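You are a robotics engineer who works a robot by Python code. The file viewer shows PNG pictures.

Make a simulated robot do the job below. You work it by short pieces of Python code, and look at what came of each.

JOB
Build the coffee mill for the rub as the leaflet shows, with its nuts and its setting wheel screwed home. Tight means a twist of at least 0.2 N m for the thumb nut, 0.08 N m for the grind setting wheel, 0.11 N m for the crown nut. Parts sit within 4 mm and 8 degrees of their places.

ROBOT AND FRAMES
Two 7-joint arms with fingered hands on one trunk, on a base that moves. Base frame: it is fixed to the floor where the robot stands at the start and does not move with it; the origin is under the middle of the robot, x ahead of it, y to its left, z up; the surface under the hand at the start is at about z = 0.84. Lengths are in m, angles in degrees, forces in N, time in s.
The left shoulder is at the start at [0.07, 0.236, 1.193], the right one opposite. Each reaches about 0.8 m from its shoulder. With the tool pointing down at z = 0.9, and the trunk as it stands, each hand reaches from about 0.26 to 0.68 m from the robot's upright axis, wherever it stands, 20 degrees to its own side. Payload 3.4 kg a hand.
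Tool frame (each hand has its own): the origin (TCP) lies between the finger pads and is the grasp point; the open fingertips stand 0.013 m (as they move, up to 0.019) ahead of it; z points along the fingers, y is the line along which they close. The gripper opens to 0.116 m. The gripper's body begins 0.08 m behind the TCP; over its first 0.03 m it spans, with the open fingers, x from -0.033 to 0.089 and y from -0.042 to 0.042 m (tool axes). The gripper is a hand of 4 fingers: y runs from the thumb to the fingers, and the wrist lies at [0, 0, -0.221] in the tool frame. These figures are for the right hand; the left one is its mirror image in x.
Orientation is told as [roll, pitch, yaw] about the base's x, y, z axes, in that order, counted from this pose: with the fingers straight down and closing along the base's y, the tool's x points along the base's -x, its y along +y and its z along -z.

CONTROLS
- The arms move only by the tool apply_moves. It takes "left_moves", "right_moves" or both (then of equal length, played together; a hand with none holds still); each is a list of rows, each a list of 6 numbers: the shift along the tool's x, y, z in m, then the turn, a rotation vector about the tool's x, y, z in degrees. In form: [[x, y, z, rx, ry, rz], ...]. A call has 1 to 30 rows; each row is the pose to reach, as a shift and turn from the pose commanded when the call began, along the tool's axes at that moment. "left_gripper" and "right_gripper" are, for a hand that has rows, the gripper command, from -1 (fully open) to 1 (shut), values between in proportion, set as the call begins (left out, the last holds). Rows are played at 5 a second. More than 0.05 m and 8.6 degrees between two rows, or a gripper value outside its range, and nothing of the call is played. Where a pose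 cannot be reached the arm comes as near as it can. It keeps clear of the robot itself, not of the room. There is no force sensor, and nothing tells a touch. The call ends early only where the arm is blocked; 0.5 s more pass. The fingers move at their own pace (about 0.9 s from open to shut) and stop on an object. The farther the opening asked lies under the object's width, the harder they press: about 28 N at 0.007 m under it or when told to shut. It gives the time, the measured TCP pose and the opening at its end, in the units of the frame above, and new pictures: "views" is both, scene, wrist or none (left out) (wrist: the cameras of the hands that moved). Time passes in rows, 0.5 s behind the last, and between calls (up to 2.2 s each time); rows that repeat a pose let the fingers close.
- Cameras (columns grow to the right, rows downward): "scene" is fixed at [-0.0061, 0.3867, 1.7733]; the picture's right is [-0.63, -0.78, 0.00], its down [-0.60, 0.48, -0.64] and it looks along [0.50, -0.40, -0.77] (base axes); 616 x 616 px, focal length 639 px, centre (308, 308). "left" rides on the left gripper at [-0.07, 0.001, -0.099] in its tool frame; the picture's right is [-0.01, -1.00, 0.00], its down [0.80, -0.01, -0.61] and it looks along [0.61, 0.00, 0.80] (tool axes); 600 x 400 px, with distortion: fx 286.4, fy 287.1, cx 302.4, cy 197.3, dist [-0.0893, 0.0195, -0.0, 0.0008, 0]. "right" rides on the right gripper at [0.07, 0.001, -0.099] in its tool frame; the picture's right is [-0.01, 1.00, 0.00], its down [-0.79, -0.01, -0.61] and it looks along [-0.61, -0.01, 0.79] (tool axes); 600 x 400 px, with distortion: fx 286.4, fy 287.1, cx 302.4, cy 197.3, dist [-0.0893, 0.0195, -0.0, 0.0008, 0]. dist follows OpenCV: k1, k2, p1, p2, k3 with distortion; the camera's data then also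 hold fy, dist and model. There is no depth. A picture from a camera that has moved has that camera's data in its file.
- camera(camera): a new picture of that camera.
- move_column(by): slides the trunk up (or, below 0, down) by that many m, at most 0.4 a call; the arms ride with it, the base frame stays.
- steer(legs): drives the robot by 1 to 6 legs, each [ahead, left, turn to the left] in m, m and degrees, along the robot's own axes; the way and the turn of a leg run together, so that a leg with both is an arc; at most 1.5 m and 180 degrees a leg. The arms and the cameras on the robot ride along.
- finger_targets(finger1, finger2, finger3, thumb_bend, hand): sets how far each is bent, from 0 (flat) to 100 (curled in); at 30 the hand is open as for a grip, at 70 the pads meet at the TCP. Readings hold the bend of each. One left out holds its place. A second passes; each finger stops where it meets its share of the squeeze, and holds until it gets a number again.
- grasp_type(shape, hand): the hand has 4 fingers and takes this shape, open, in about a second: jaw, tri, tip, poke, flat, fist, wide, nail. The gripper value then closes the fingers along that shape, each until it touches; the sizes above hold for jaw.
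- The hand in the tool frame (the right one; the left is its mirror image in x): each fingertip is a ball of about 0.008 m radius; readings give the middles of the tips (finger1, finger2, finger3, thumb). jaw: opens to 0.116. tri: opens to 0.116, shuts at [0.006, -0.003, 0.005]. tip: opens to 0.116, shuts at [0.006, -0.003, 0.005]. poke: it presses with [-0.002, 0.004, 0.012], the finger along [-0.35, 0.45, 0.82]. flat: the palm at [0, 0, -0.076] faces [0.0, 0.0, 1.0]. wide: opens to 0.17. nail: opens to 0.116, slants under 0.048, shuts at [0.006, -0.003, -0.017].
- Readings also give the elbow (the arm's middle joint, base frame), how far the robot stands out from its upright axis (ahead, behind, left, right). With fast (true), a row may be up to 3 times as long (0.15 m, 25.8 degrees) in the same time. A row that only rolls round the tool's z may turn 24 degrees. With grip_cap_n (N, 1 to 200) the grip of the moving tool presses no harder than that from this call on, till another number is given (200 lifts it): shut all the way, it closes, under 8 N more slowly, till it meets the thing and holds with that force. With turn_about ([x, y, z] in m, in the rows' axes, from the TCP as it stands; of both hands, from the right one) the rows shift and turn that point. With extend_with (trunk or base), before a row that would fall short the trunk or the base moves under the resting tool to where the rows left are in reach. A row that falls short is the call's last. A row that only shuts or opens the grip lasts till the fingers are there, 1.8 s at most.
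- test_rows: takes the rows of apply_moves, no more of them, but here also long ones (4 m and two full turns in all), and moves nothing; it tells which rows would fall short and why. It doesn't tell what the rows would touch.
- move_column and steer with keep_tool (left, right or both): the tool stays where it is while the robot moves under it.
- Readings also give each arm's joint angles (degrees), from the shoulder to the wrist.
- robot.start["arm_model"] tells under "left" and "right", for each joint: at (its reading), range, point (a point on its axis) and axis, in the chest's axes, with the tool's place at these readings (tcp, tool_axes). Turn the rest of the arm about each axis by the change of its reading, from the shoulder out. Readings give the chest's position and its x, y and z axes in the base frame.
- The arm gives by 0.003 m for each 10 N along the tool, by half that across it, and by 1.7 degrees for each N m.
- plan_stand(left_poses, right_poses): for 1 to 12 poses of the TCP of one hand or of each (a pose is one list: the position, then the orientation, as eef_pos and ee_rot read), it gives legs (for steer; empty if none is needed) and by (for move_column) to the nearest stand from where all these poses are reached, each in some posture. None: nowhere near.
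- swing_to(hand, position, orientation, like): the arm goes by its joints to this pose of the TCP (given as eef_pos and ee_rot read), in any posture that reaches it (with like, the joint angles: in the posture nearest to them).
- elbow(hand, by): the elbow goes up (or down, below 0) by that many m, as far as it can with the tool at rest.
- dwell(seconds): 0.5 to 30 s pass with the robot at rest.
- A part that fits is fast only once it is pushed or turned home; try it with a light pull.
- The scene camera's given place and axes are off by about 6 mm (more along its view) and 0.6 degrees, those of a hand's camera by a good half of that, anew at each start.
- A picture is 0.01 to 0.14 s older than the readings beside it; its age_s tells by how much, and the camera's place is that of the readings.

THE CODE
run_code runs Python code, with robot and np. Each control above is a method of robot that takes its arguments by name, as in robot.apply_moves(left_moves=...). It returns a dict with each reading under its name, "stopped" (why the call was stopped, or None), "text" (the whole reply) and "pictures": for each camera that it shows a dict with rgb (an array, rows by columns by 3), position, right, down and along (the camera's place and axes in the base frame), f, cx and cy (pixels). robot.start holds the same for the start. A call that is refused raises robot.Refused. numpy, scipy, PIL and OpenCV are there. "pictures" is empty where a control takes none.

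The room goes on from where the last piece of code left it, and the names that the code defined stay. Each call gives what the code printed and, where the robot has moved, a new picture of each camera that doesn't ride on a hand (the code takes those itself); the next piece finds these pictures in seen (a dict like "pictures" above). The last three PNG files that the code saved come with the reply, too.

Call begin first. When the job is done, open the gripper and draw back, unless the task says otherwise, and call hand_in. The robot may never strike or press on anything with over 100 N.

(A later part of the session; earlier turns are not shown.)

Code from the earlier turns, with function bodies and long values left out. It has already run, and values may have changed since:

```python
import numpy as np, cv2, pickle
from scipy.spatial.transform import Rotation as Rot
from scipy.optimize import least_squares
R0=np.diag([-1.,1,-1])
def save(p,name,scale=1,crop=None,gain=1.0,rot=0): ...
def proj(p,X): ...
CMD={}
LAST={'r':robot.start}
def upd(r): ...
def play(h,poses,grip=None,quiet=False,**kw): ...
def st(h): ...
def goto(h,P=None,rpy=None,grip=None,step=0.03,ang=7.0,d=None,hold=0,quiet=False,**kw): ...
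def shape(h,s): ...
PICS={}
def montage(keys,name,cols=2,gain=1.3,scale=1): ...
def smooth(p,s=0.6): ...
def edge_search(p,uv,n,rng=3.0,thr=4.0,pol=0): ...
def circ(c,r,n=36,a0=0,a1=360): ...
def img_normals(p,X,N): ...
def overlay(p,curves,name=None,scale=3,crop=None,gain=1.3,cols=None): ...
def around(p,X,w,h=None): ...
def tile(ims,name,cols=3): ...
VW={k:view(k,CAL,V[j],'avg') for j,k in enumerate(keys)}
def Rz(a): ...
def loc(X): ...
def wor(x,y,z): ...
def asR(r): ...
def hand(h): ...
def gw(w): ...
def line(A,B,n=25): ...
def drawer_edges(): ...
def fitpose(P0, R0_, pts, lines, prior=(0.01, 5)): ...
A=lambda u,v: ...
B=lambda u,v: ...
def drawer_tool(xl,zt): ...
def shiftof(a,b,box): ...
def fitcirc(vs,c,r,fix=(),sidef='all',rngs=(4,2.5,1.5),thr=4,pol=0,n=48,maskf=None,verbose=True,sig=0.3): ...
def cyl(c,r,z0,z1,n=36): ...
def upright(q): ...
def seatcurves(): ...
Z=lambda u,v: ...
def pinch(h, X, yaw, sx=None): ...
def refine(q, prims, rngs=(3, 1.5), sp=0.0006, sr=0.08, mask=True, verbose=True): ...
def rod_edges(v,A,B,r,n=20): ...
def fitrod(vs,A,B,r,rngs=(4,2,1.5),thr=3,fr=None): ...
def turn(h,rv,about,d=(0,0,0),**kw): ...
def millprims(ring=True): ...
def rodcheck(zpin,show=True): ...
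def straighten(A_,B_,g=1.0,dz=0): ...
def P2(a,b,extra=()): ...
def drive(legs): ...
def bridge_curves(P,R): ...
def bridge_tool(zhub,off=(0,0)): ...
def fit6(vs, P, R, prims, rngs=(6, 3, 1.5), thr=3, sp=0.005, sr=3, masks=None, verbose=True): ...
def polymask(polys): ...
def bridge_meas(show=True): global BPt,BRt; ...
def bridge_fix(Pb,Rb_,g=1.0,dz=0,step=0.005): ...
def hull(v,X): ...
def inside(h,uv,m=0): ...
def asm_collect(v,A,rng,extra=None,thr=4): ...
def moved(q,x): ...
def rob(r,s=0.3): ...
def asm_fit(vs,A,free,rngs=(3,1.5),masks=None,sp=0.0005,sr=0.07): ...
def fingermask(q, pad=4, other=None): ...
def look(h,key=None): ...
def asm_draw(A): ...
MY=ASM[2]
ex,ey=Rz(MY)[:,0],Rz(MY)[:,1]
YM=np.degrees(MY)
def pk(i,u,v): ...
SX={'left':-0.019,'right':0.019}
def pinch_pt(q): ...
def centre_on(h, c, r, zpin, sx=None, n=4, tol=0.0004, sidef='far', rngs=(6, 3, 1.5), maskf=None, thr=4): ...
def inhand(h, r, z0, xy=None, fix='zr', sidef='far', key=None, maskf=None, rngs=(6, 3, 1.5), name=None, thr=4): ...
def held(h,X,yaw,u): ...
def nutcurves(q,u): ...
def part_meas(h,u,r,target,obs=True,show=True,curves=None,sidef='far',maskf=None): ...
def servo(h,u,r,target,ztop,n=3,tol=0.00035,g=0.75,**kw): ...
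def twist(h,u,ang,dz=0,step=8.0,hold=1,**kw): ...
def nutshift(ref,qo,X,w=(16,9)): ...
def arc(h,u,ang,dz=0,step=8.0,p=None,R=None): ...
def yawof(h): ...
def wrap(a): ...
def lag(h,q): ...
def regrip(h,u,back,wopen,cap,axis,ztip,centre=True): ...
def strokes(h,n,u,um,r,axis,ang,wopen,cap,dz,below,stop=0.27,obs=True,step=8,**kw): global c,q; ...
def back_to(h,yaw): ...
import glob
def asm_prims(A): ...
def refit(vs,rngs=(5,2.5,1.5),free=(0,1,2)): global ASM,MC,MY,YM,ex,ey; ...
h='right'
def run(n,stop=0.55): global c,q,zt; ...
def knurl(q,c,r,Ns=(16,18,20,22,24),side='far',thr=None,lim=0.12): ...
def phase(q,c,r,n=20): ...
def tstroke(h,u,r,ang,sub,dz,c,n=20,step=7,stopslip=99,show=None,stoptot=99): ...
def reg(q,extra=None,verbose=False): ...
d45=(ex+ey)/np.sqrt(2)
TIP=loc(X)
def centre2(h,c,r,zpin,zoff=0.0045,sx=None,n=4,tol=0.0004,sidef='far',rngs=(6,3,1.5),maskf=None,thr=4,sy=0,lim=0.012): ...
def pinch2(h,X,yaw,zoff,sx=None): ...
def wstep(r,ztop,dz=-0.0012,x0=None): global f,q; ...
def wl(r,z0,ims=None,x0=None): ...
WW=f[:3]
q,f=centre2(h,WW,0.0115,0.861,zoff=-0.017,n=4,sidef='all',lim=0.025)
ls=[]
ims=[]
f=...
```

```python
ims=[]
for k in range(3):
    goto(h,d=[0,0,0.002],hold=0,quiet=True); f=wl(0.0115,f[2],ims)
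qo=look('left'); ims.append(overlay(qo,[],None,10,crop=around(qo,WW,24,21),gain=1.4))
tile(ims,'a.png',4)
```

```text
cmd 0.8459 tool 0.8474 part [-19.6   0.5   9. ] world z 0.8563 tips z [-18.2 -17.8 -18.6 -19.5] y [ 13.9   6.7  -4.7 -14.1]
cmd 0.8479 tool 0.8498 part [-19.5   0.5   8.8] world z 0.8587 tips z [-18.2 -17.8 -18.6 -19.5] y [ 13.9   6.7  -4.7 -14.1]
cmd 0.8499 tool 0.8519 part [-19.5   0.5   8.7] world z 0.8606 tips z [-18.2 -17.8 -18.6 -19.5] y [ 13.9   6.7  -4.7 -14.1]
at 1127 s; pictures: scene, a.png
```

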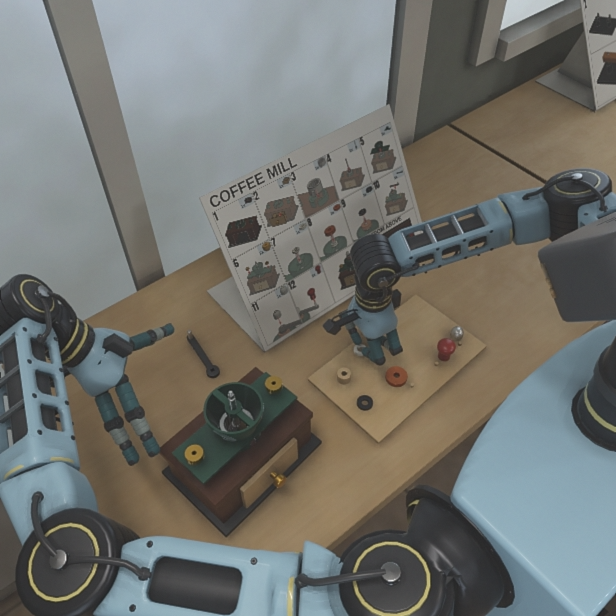

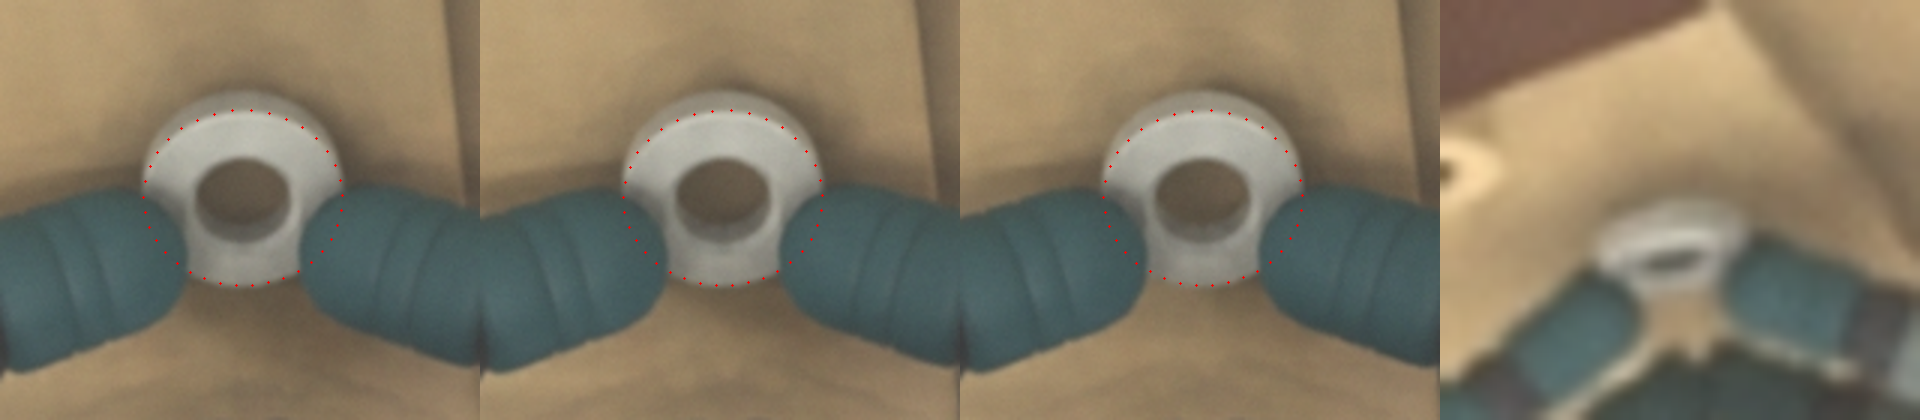

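```python
def ringpose(q,x0,ro,ri,th,rngs=(3,1.5,1.2),name=None,thr=3,sc=8,lim=0.5,zi=-0.0007):
    # x: centre of top face (upright tool frame), tilt about x, about y (deg)
    uq=upright(q); x=np.array(x0,float); fm=fingermask(q,pad=0)&False
    im=smooth(uq); fm=cv2.dilate(((im[...,2]>im[...,0]+8)&(im[...,1]>im[...,0]+8)).astype(np.uint8),np.ones((7,7),np.uint8))>0
    pr=[(circ([0,0,0],ro,60),'all'),(circ([0,0,zi],ri,40),'all'),(circ([0,0,-th],ro,60),'near'),(circ([0,0,-th],ri,40),'far')]
    def tf(x,X): return X@Rot.from_rotvec([x[3],x[4],0],degrees=True).as_matrix().T+x[:3]
    for rng in rngs:
        D=[]
        for (X,N),mode in pr:
            m=np.ones(len(X),bool) if mode=='all' else (N[:,0]*SX[q['h']]<-0.0095 if mode=='near' else N[:,0]*SX[q['h']]>0.0133)
            uv,nn=img_normals(uq,tf(x,X[m]),N[m]); e,ok,b=edge_search(uq,uv,nn,rng,thr)
            ui=np.clip(np.round(uv).astype(int),0,[599,399]); ok&=~fm[ui[:,1],ui[:,0]]
            if ok.sum()>1: D.append((X[m][ok],e[ok],nn[ok]))
        res=lambda x: np.concatenate([((proj(uq,tf(x,X))-e)*nn).sum(1) for X,e,nn in D])
        s=least_squares(res,x,loss='cauchy',f_scale=0.3,x_scale=[1e-3]*3+[3,3]); x=s.x
    print('  ring',np.round(x[:3]*1000,2),'tilt',np.round(x[3:],1),'n',[len(d[0]) for d in D],'med',np.round(np.median(np.abs(s.fun)),2))
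    if name: overlay(uq,[tf(x,p[0][0]) for p in pr],name,sc,crop=around(uq,x[:3],60,50),gain=1.6)
    return x
q=look(h,'ww3'); x=ringpose(q,[-0.0195,0.0005,0.0095,0,8],0.0115,0.0055,0.0053)
upd(robot.dwell(seconds=6))
q=look(h,'ww4'); x=ringpose(q,x,0.0115,0.0055,0.0053,name='a.png'); hand(h)
print(shiftof(VW['ww3'],VW['ww4'],(280,135,322,180)))
```

```text
ring [-20.35   0.41  10.62] tilt [-1.4  0.8] n [32, 40, 20, 6] med 0.17
  ring [-20.18  -0.35  10.06] tilt [2.7 0.6] n [29, 40, 20, 6] med 0.19
  right w 0.0074 bend [72.0, 77.0, 77.0, 48.0] tips mm [[19.1, 13.5, -19.1], [-19.3, 6.7, -17.8], [-19.2, -4.7, -18.6], [19.0, -13.6, -18.0]]
[-1.804 -0.294  0.987]
at 1133 s; pictures: scene, a.png
```

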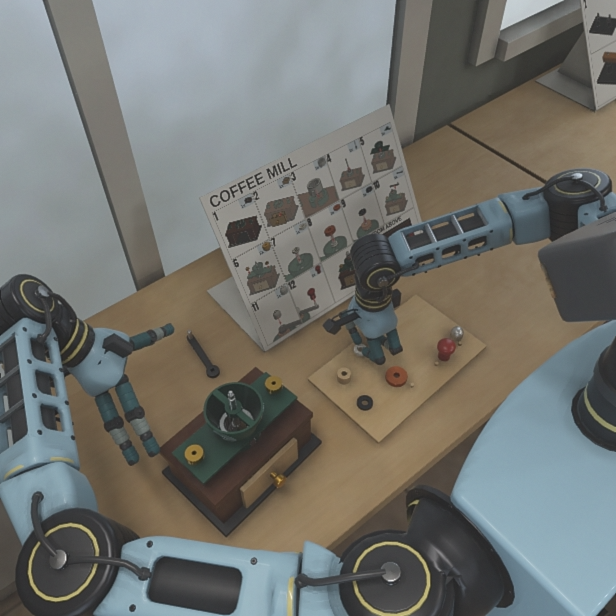

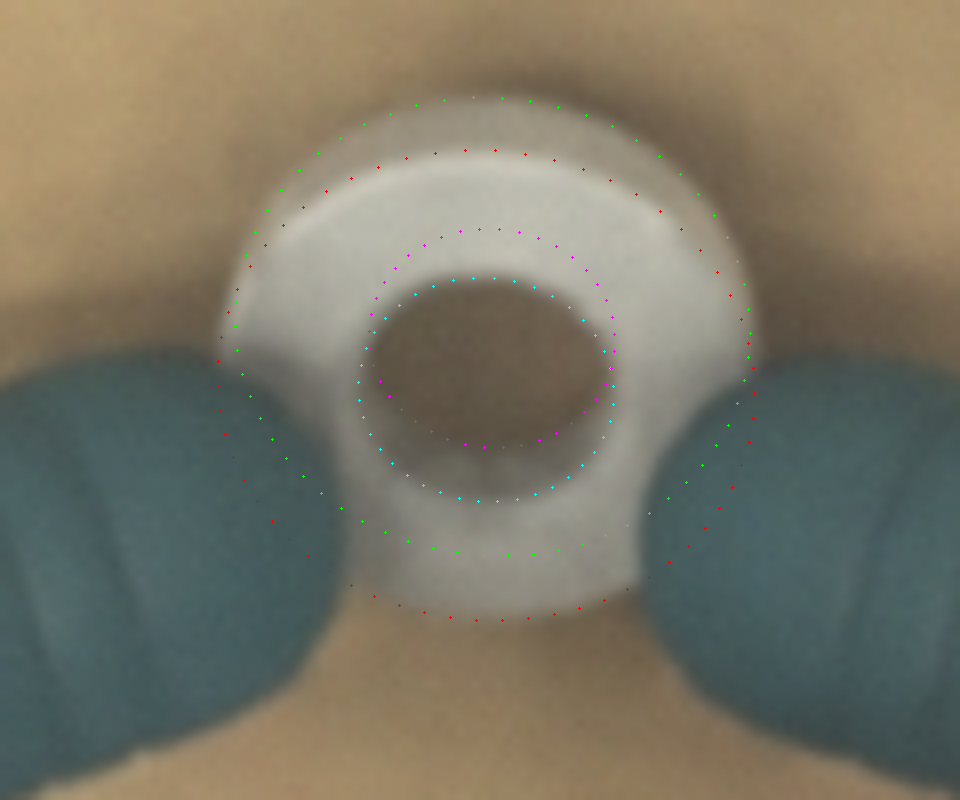

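```python
goto(h,d=[0,0,-0.005],step=0.003,hold=0,quiet=True)
prev=VW['ww4']
for k in range(4):
    q=look(h); x=ringpose(q,x,0.0115,0.0055,0.0053,name='a.png'); print(LAST['r']['t'],'tool z',round(q['T'][0][2],4),np.round(q['tips'][[0,3],1:]*1000,1).tolist(),shiftof(prev,q,(280,135,322,180))); prev=q
    if k<3: upd(robot.dwell(seconds=5))
```

```text
ring [-20.04  -0.33   9.76] tilt [2.5 0.7] n [35, 40, 19, 2] med 0.23
1133.9 tool z 0.8474 [[13.5, -19.1], [-13.6, -18.0]] [0.151 0.041 0.997]
  ring [-20.08   0.44   9.57] tilt [-1.   1.3] n [36, 40, 20] med 0.19
1138.9 tool z 0.8474 [[13.9, -18.5], [-13.6, -18.0]] [ 1.736 -0.449  0.993]
  ring [-20.08   0.04   9.66] tilt [1.2 0.7] n [36, 40, 20, 4] med 0.2
1143.9 tool z 0.8474 [[13.9, -18.5], [-13.6, -18.0]] [-0.928  0.096  0.996]
  ring [-20.1    0.11   9.66] tilt [0.7 1.3] n [35, 40, 20] med 0.19
1148.9 tool z 0.8474 [[13.9, -18.5], [-13.6, -18.0]] [ 0.266 -0.033  0.999]
at 1149 s; pictures: scene, a.png
```

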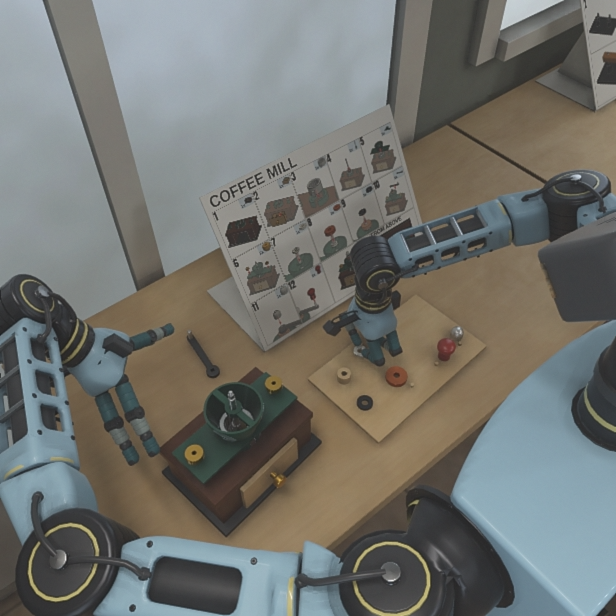

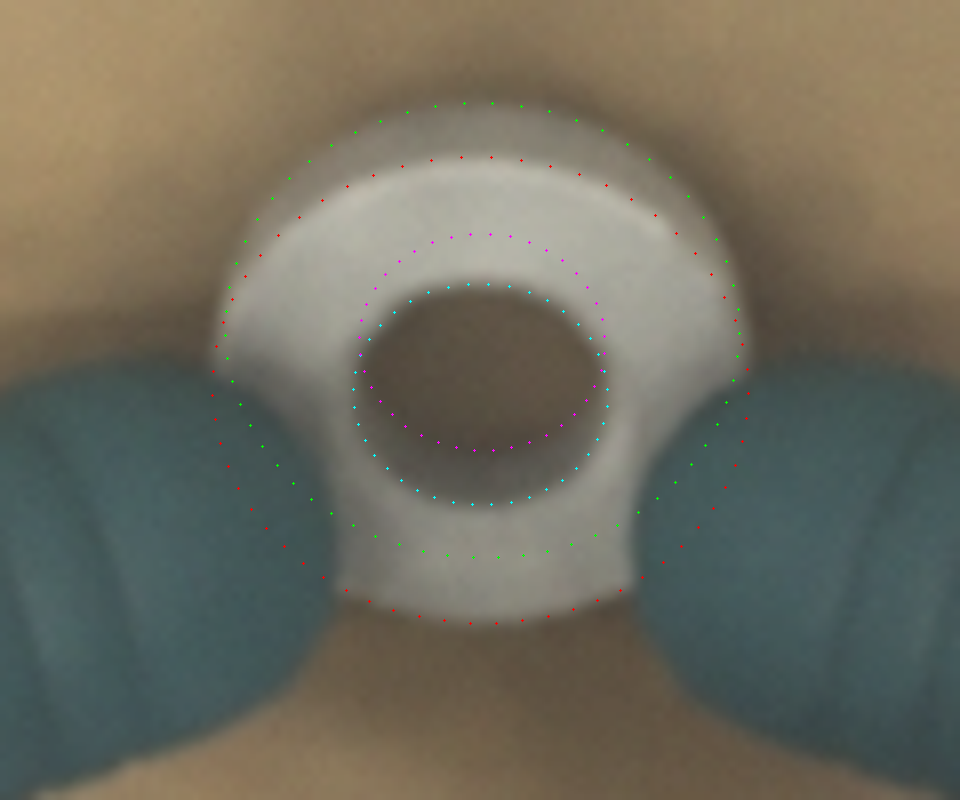

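```python
goto(h,d=[0,0,0.004],quiet=True)
p0,Rr=CMD[h]
play(h,[(p0+[0,-0.025,0],Rr),(p0+[0,-0.05,0],Rr),(p0+[0,-0.025,0],Rr),(p0,Rr),(p0+[0,0,0.012],Rr),(p0,Rr)],quiet=True)
q=look(h); x1=ringpose(q,x,0.0115,0.0055,0.0053,name='a.png'); hand(h)
RW=(0.0115,0.0055,0.0053)
def wmeas(dims,target,name='a.png',obs=True):
    global x
    q=look(h,'wm'); x=ringpose(q,x,*dims); q=reg(q); tp,tR=q['T']; c=tp+tR@R0@x[:3]
    nrm=tR@R0@Rot.from_rotvec([x[3],x[4],0],degrees=True).as_matrix()[:,2]; cb=c-nrm*dims[2]
    print('   top-target',np.round((loc(c)-loc(target))*1000,1),'top z',round(c[2],4),'lean',np.round(np.degrees(Rz(MY).T@nrm)[:2],1),'tool',round(tp[2],4),'cmd',round(CMD[h][0][2],4))
    cv=[circ(c,dims[0])[0],line(np.r_[target[:2],1.003],np.r_[target[:2],1.06],24),circ(target,0.0022,12)[0]]
    ims=[overlay(q,cv,None,5,crop=around(q,c,70,60),gain=1.5)]
    if obs:
        qo=reg(look('left' if h=='right' else 'right','wmo')); ims.append(overlay(qo,cv,None,7,crop=around(qo,np.r_[c[:2],c[2]-0.008],50,43),gain=1.4))
    tile(ims,name,2); return c
TP=wor(*TIP)
if abs(x1[2]-x[2])<0.0005:
    x=x1
    goto(h,d=[0,0,0.19],step=0.02,quiet=True)
    P,R=held(h,np.r_[(TP-0.085*ey)[:2],1.0505],YM+225,x[:3])
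    goto(h,P+[0.002,0.003,-0.002],R,step=0.02,hold=1)
    c=wmeas(RW,TP-0.085*ey)
```

```text
ring [-20.16   0.16   9.79] tilt [0.8 1.4] n [32, 40, 20, 8] med 0.18
  right w 0.0071 bend [72.0, 77.0, 77.0, 48.0] tips mm [[18.9, 13.9, -18.5], [-19.3, 6.7, -17.8], [-19.2, -4.7, -18.6], [19.0, -13.6, -18.0]]
right t 1156.3 pos [0.4318 0.0703 1.0397] rot [0.2, 0.1, -127.2] dp_mm [-2.4 -2.8  1. ] drot [-0.  -0.2  0.1] w 0.0072 q [94.3, 3.0, -85.6, 81.8, -86.8, 95.1, -63.8]
  ring [-20.19   0.16   9.66] tilt [1.1 3.8] n [35, 14, 17, 3] med 0.19
   top-target [ 0.1  0.9 10.1] top z 1.0494 lean [-3.6 -1.8] tool 1.0398 cmd 1.0387
at 1156 s; pictures: scene, a.png
```

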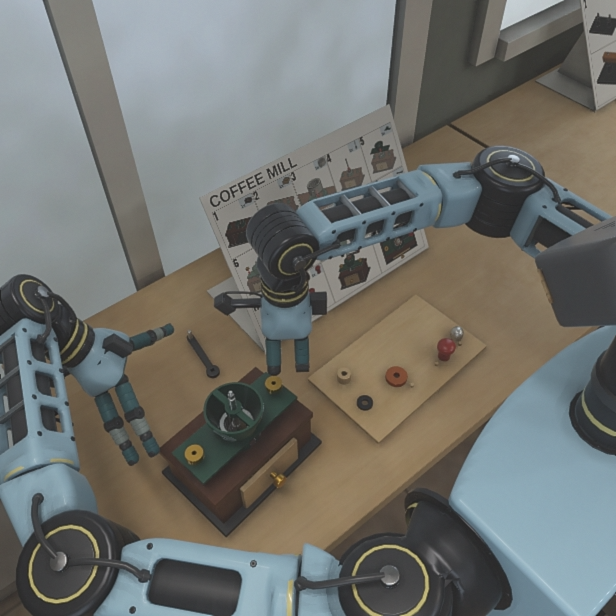

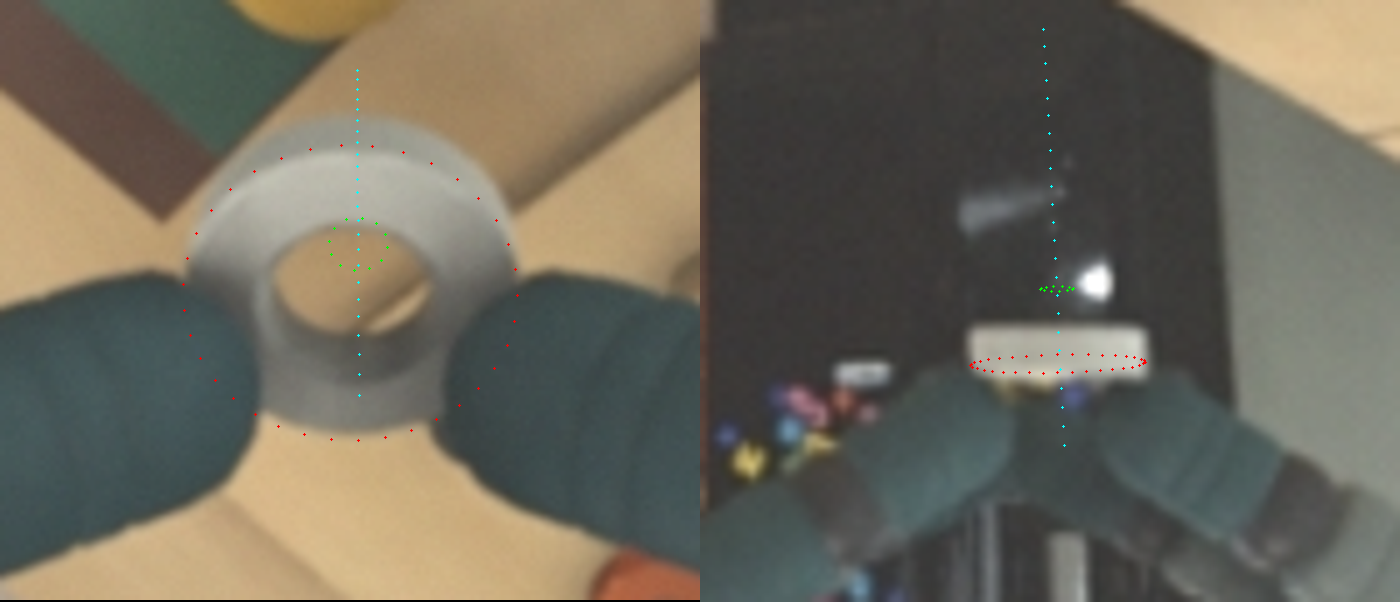

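```python
goto(h,d=0.085*ey-0.0009*ey-0.0007*d45,step=0.02,hold=1,quiet=True)
c=wmeas(RW,TP,name='b.png')
e=(TP-c)[:2]-0.0009*d45[:2]
if np.linalg.norm(e)<0.004:
    goto(h,d=np.r_[0.8*e,-0.002],hold=0,quiet=True)
    goto(h,d=[0,0,-0.005],step=0.003,hold=0,quiet=True)
    c=wmeas(RW,TP)
```

```text
ring [-20.34   0.04   9.97] tilt [2.9 4.1] n [29, 22, 20, 3] med 0.14
   top-target [-1.1 -0.5 11.2] top z 1.0506 lean [-5.1 -0.7] tool 1.0406 cmd 1.0387
  ring [-20.56   0.1   10.51] tilt [1.3 3.8] n [24, 32, 20, 3] med 0.14
   top-target [-0.7  0.2  4.8] top z 1.0442 lean [-3.8 -1.6] tool 1.0336 cmd 1.0317
at 1160 s; pictures: scene, b.png, a.png
```

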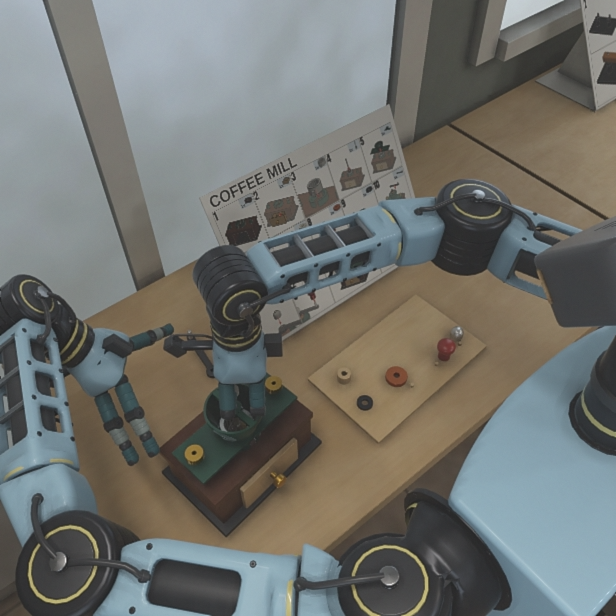

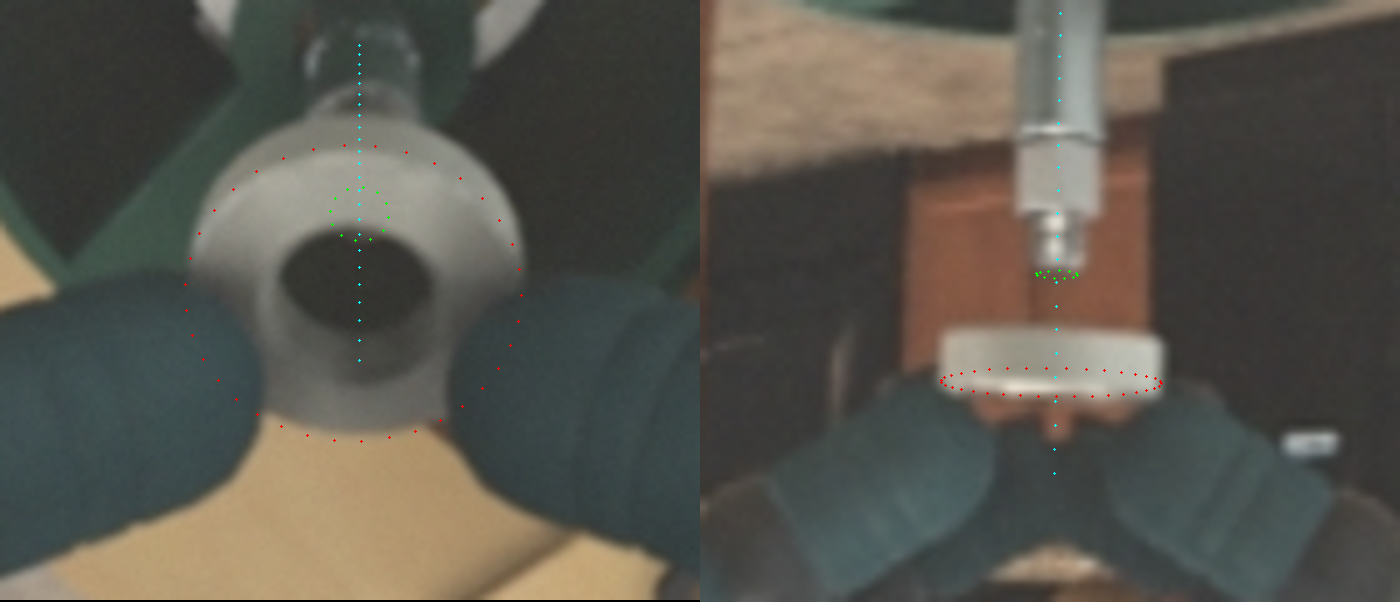

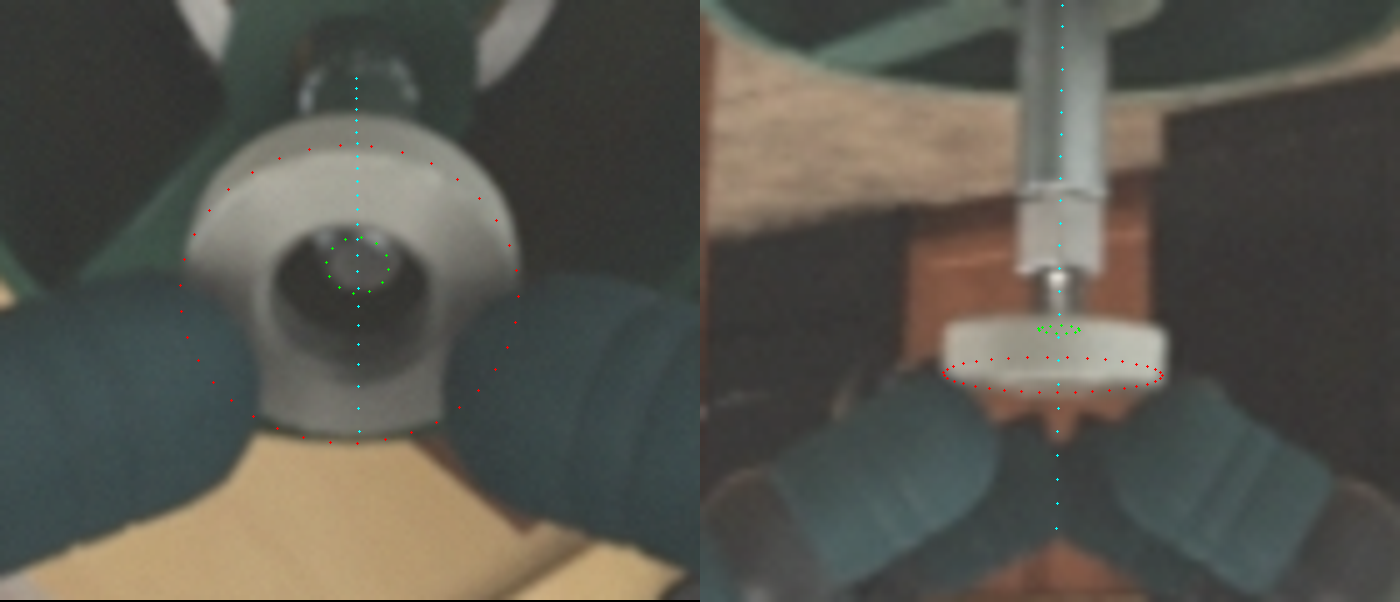

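```python
for dz in(-0.004,-0.004,-0.004,-0.004,-0.004):
    e=(TP-c)[:2]*0.6
    goto(h,d=np.r_[e,dz],step=0.003,hold=0,quiet=True)
    c=wmeas(RW,TP)
    if x[2]>0.0125: break
```

```text
ring [-20.57   0.64  10.36] tilt [-1.7  4.2] n [28, 40, 20] med 0.17
   top-target [ 0.5 -1.3  1.1] top z 1.0405 lean [-1.9 -4.1] tool 1.0301 cmd 1.0277
  ring [-20.58   0.77  10.29] tilt [-2.4  3.9] n [30, 33, 20] med 0.15
   top-target [ 0.3  0.4 -2.5] top z 1.0368 lean [-1.3 -4.4] tool 1.0265 cmd 1.0237
  ring [-20.62   0.73  10.39] tilt [-2.3  4.1] n [30, 29, 20, 5] med 0.16
   top-target [-0.4 -1.  -6.9] top z 1.0324 lean [-1.5 -4.4] tool 1.022 cmd 1.0197
  ring [-20.48   0.75  10.11] tilt [-2.2  3.8] n [31, 26, 20, 4] med 0.18
   top-target [ -0.4  -0.4 -11. ] top z 1.0283 lean [-1.3 -4.1] tool 1.0182 cmd 1.0157
  ring [-20.61   0.7   10.45] tilt [-1.8  3.6] n [28, 15, 20, 2] med 0.17
   top-target [  0.4   0.1 -15.3] top z 1.0241 lean [-1.4 -3.7] tool 1.0136 cmd 1.0117
at 1164 s; pictures: scene, a.png
```

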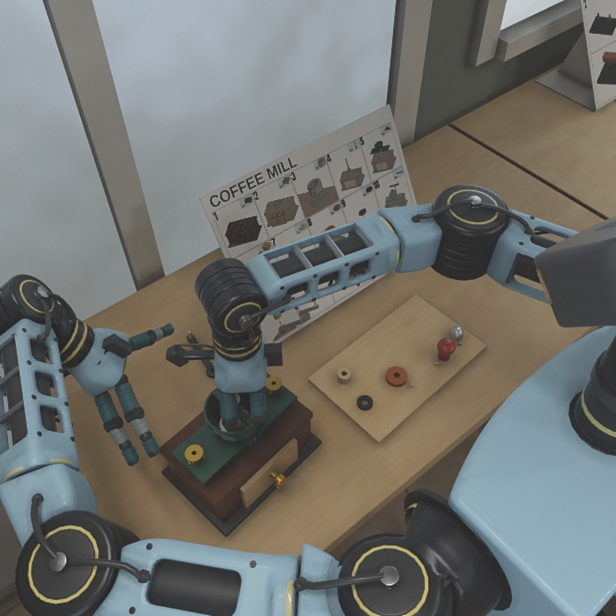

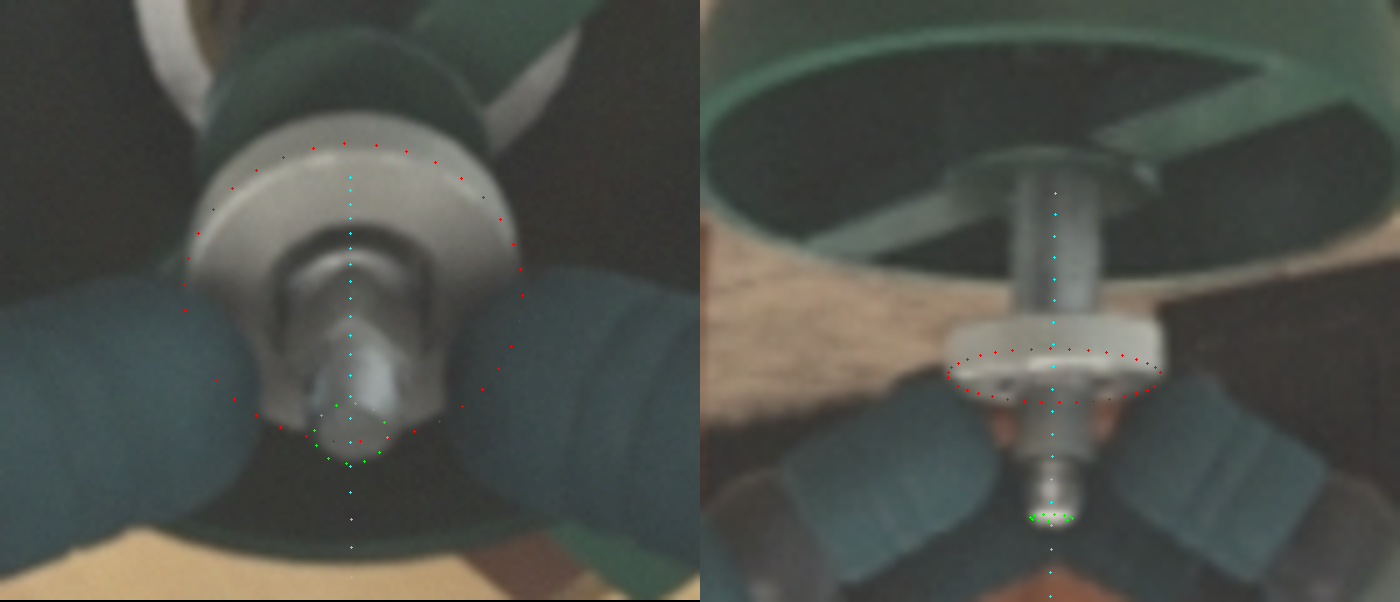

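```python
for dz in(-0.005,-0.005,-0.004,-0.002,-0.002):
    e=(TP-c)[:2]*0.4
    goto(h,d=np.r_[e,dz],step=0.003,hold=0,quiet=True)
    c=wmeas(RW,TP)
    if x[2]>0.0125: break
```

```text
ring [-20.7    0.65  10.76] tilt [-1.3  3.1] n [26, 16, 20] med 0.19
   top-target [ -0.2   0.3 -20.3] top z 1.0191 lean [-1.5 -3.1] tool 1.0082 cmd 1.0067
  ring [-20.29   0.62   9.71] tilt [-1.6  3.3] n [26, 18, 20, 4] med 0.2
   top-target [ -0.5  -0.5 -25.3] top z 1.0141 lean [-1.4 -3.3] tool 1.0043 cmd 1.0017
  ring [-21.64   0.69  13.37] tilt [-1.2  1.1] n [27, 6, 20] med 0.1
   top-target [  1.6   0.9 -26. ] top z 1.0133 lean [-0.1 -1.5] tool 0.9999 cmd 0.9977
at 1166 s; pictures: scene, a.png
```

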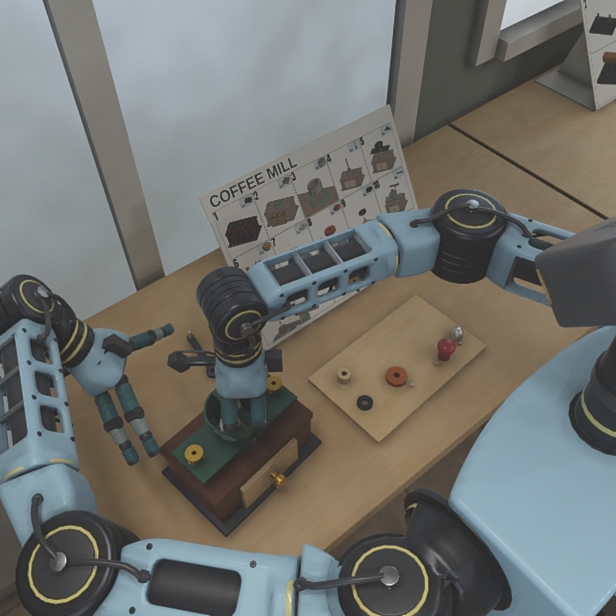

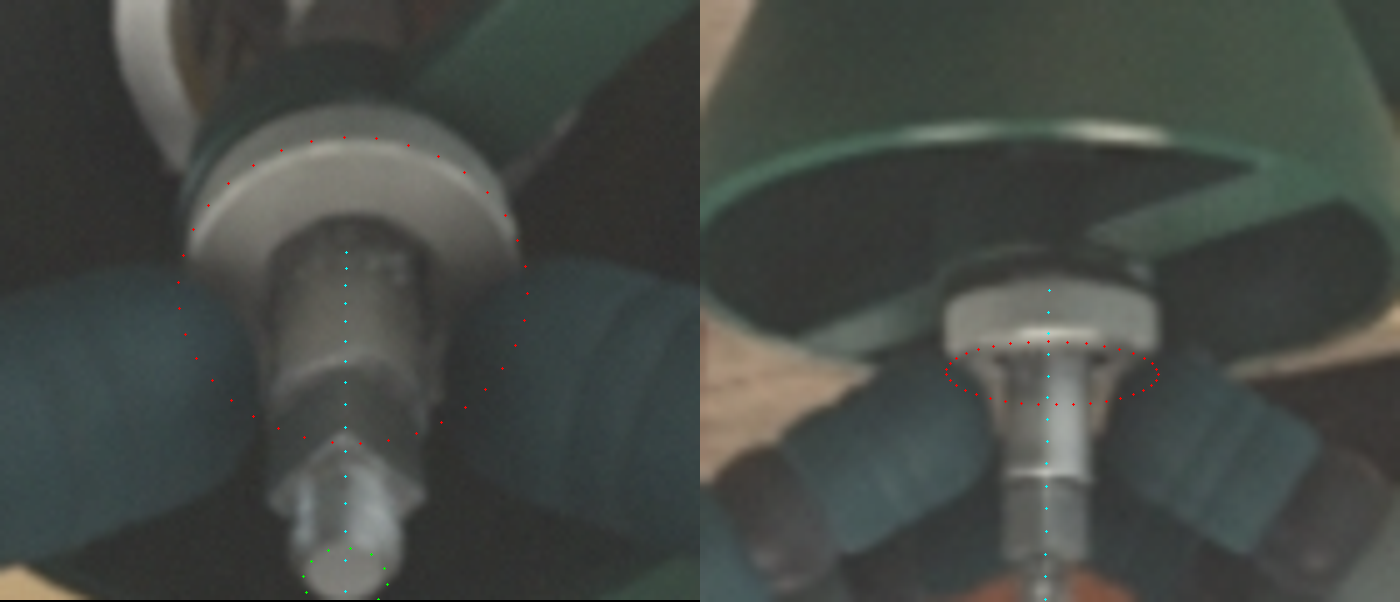

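```python
goto(h,d=[0,0,-0.0035],step=0.002,hold=1,quiet=True)
qo=reg(look('left')); im0=overlay(qo,[],None,7,crop=around(qo,np.r_[TP[:2],1.01],50,43),gain=1.4); st(h)
goto(h,grip=gw(0.034),hold=6,quiet=True)
goto(h,d=[0,0,0.05],step=0.012,hold=1,quiet=True)
q=reg(look(h,'ww5')); qo=reg(look('left','ww5l'))
f=fitcirc([q,qo],np.r_[TP[:2],1.008],0.0115,fix='r',sidef='far',rngs=(3,1.5)); print(loc(f[:3]))
cv=[circ(f[:3],0.0115)[0]]
tile([im0,overlay(qo,cv,None,7,crop=around(qo,np.r_[TP[:2],1.015],50,43),gain=1.4),overlay(q,cv,None,7,crop=around(q,np.r_[TP[:2],1.012],50,43),gain=1.6)],'a.png',3)
```

```text
right t 1166.7 pos [0.4201 0.1551 0.9965] rot [0.2, 0.1, -127.2] dp_mm [-3.1 -2.1  2.3] drot [-0.  -0.2  0.1] w 0.0072 q [91.3, -14.8, -89.6, 63.4, -89.4, 90.5, -64.7]
  circ [0.4333 0.1712 1.0084 0.0115] n 48 med 0.14
[0.0006 0.0004 1.0084]
at 1171 s; pictures: scene
```

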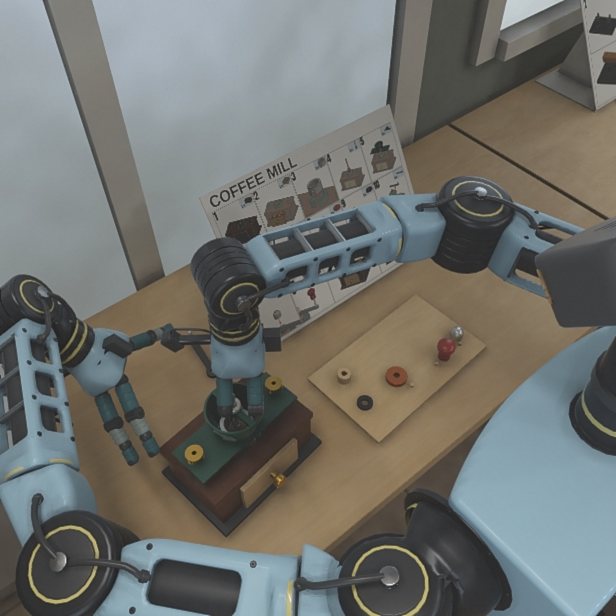

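```python
tile([overlay(qo,cv,None,7,crop=around(qo,np.r_[TP[:2],1.015],50,43),gain=1.4),overlay(q,cv,None,7,crop=around(q,np.r_[TP[:2],1.012],50,43),gain=1.6)],'a.png',2)
print([k for k in PICS if k not in VW]); print(sorted(glob.glob('*.png')))
```

```text
['leaf0', 'leaf1', 'leaf2', 'leaf3', 'leaf4', 'leaf5', 'leaf6']
['a.png', 'b.png', 'c.png', 'l.png', 'leaf0.png', 'leaf1.png', 'leaf2.png', 'r.png', 's.png']
at 1171 s; pictures: a.png
```

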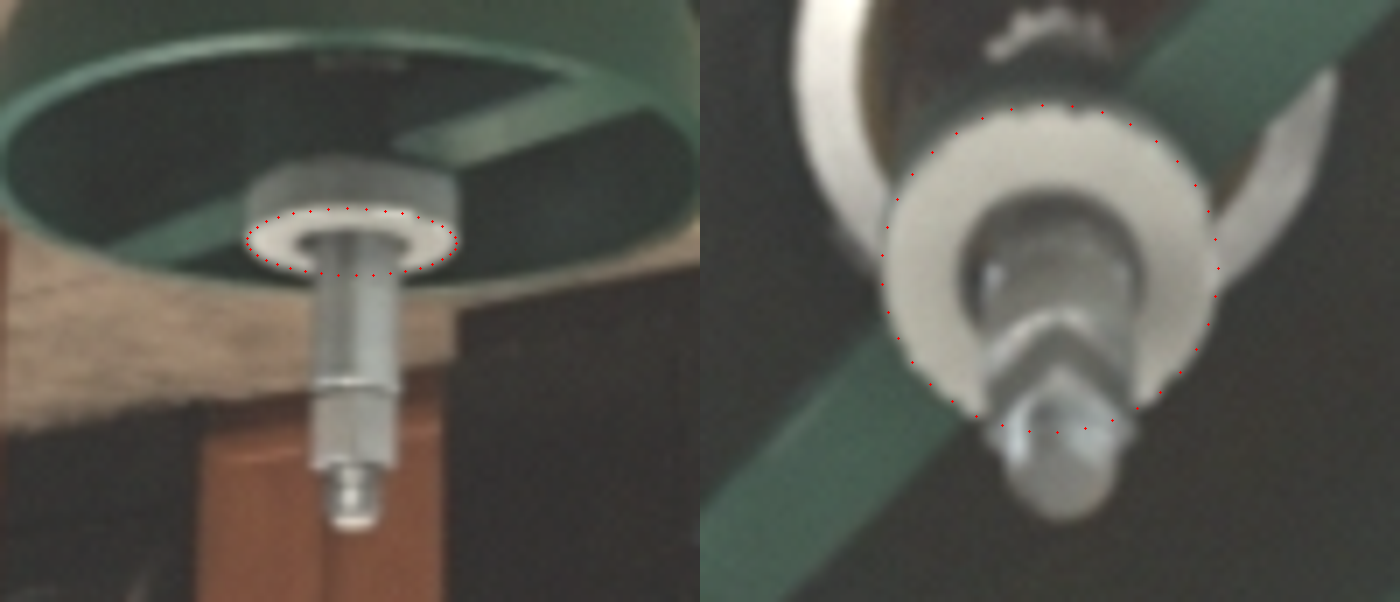

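```python
montage(['leaf0','leaf1','leaf2','leaf3'],'a.png',2,gain=1.4,scale=1.25)
montage(['leaf4','leaf5','leaf6'],'b.png',2,gain=1.4,scale=1.25)
```

```text
at 1171 s; pictures: a.png, b.png
```

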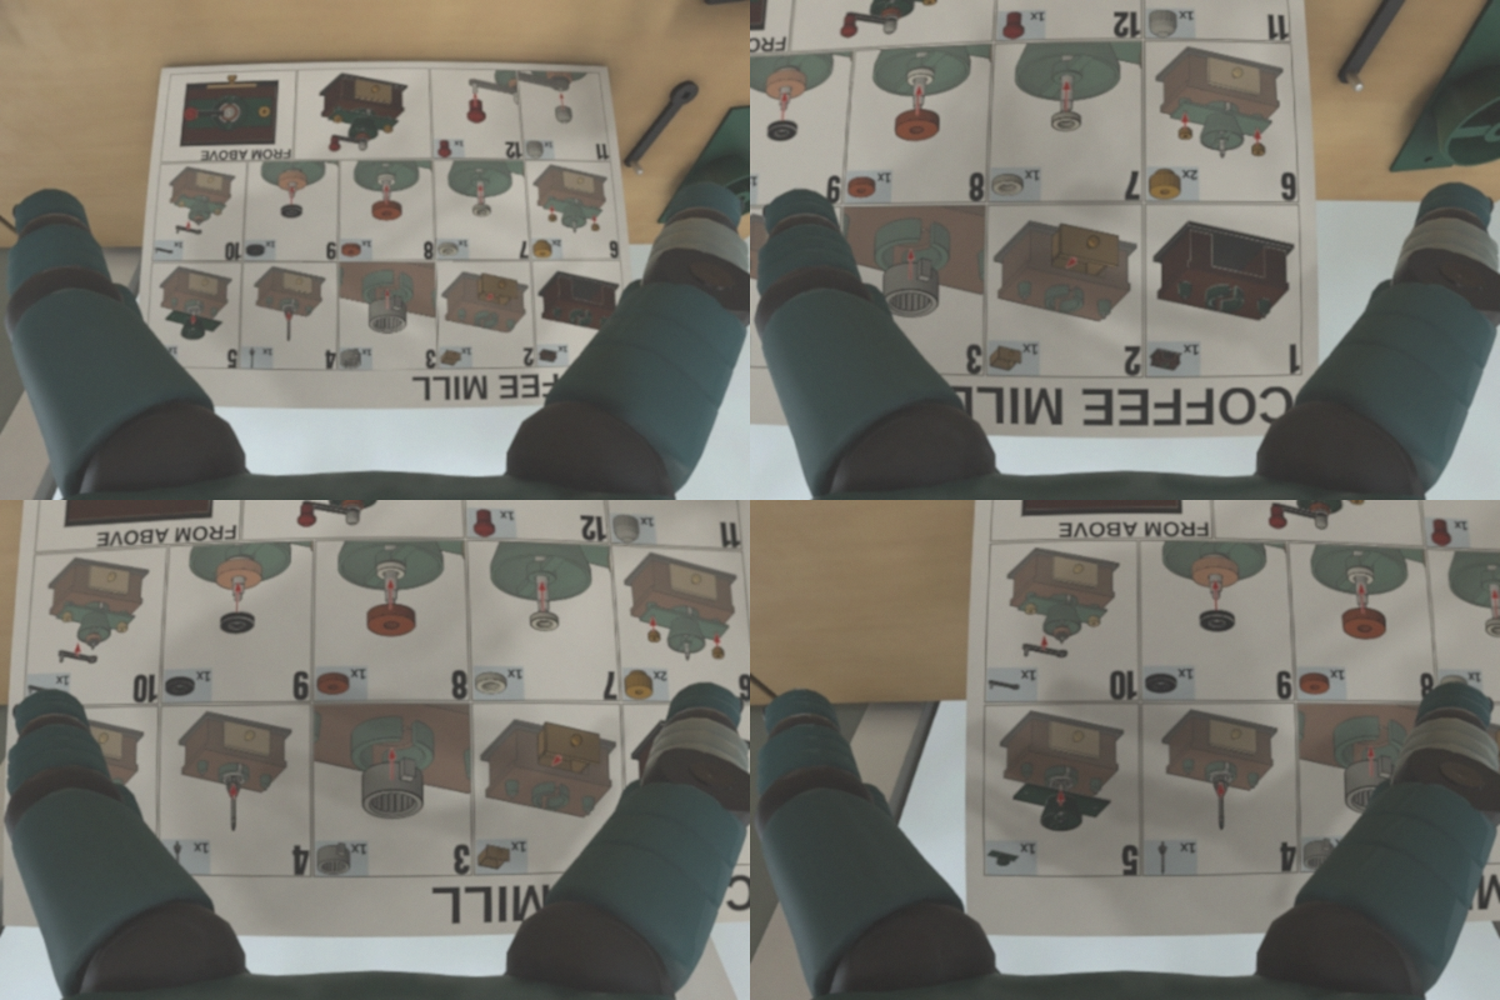

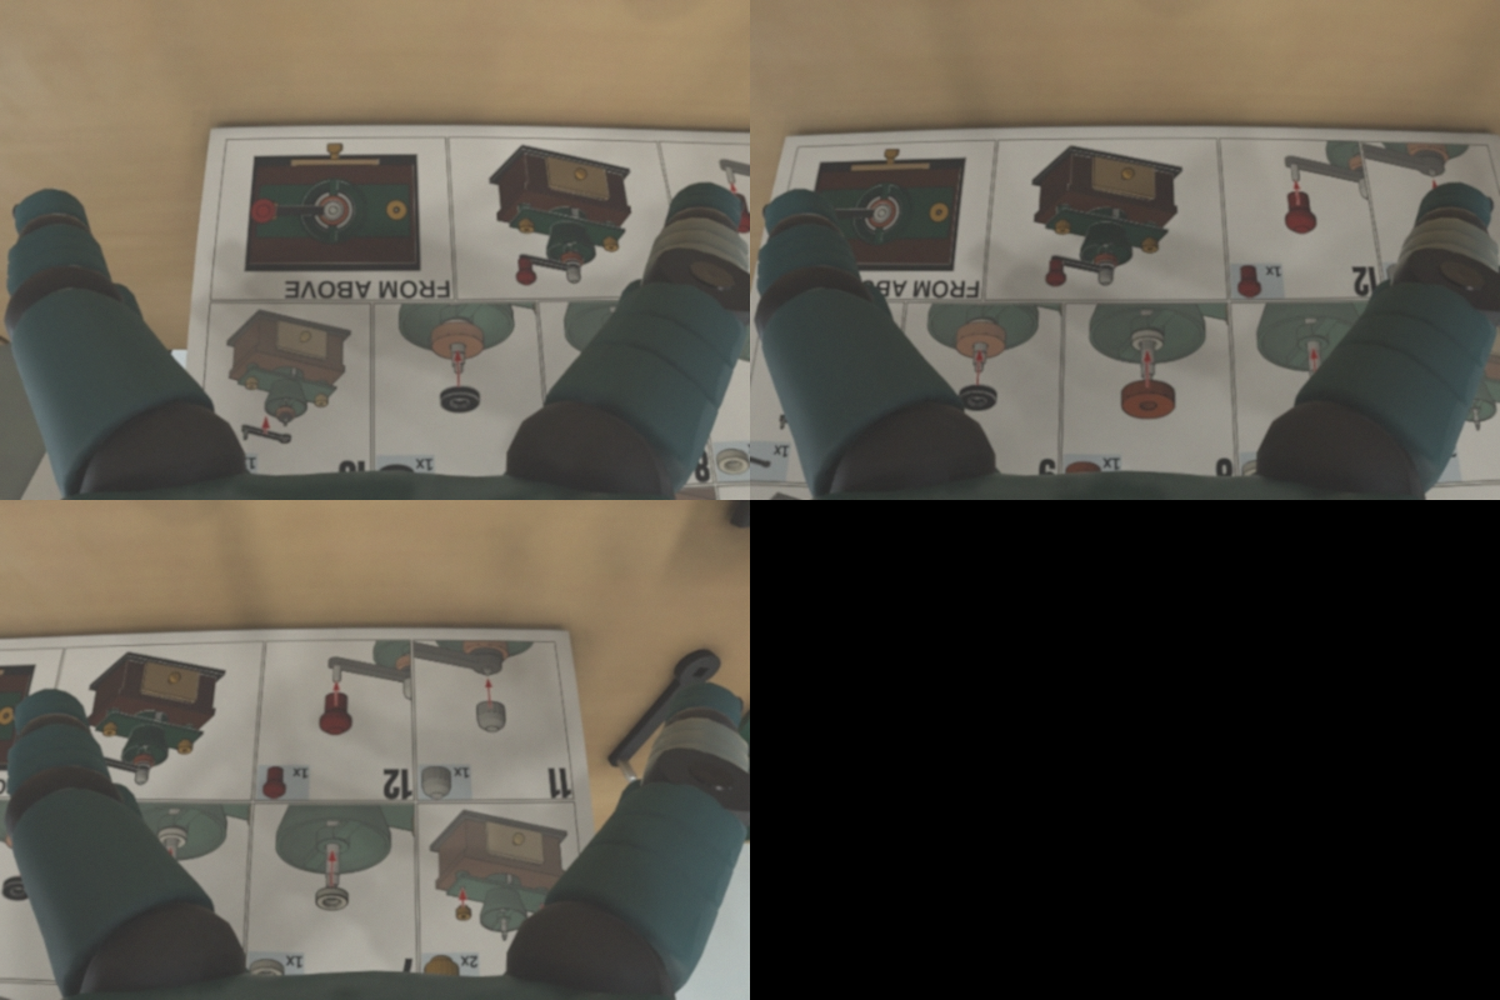

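```python
goto(h,d=[0,-0.09,0.01],quiet=True,grip_cap_n=200)
goto(h,[0.40,-0.10,1.02],[0,0,190],quiet=True)
shape(h,'jaw')
OW=np.array([0.3858,-0.1219,0.8574])
vs=[]
for i,(yw,z) in enumerate([(280,0.915),(235,0.915),(190,0.915)]):
    goto(h,[OW[0]+0.002,OW[1]+0.002,z],[0,0,yw],grip=gw(0.05),ang=8,hold=1,quiet=True); vs.append(look(h,'ow%d'%i))
fo=fitcirc(vs,OW,0.0187,sidef='far',rngs=(5,2.5,1.5)); fi=fitcirc(vs,fo[:3],0.005,sidef='all',rngs=(3,1.5))
tile([overlay(v,[circ(fo[:3],fo[3])[0],circ(fi[:3],fi[3],12)[0]],None,4,crop=around(v,OW,80,70),gain=1.6) for v in vs],'a.png',2)
save(vs[2],'b.png',2,gain=1.5)
```

```text
circ [ 0.3862 -0.1222  0.859   0.0187] n 87 med 0.2
  circ [ 0.3861 -0.1221  0.8592  0.0055] n 144 med 0.21
at 1182 s; pictures: scene, a.png, b.png
```

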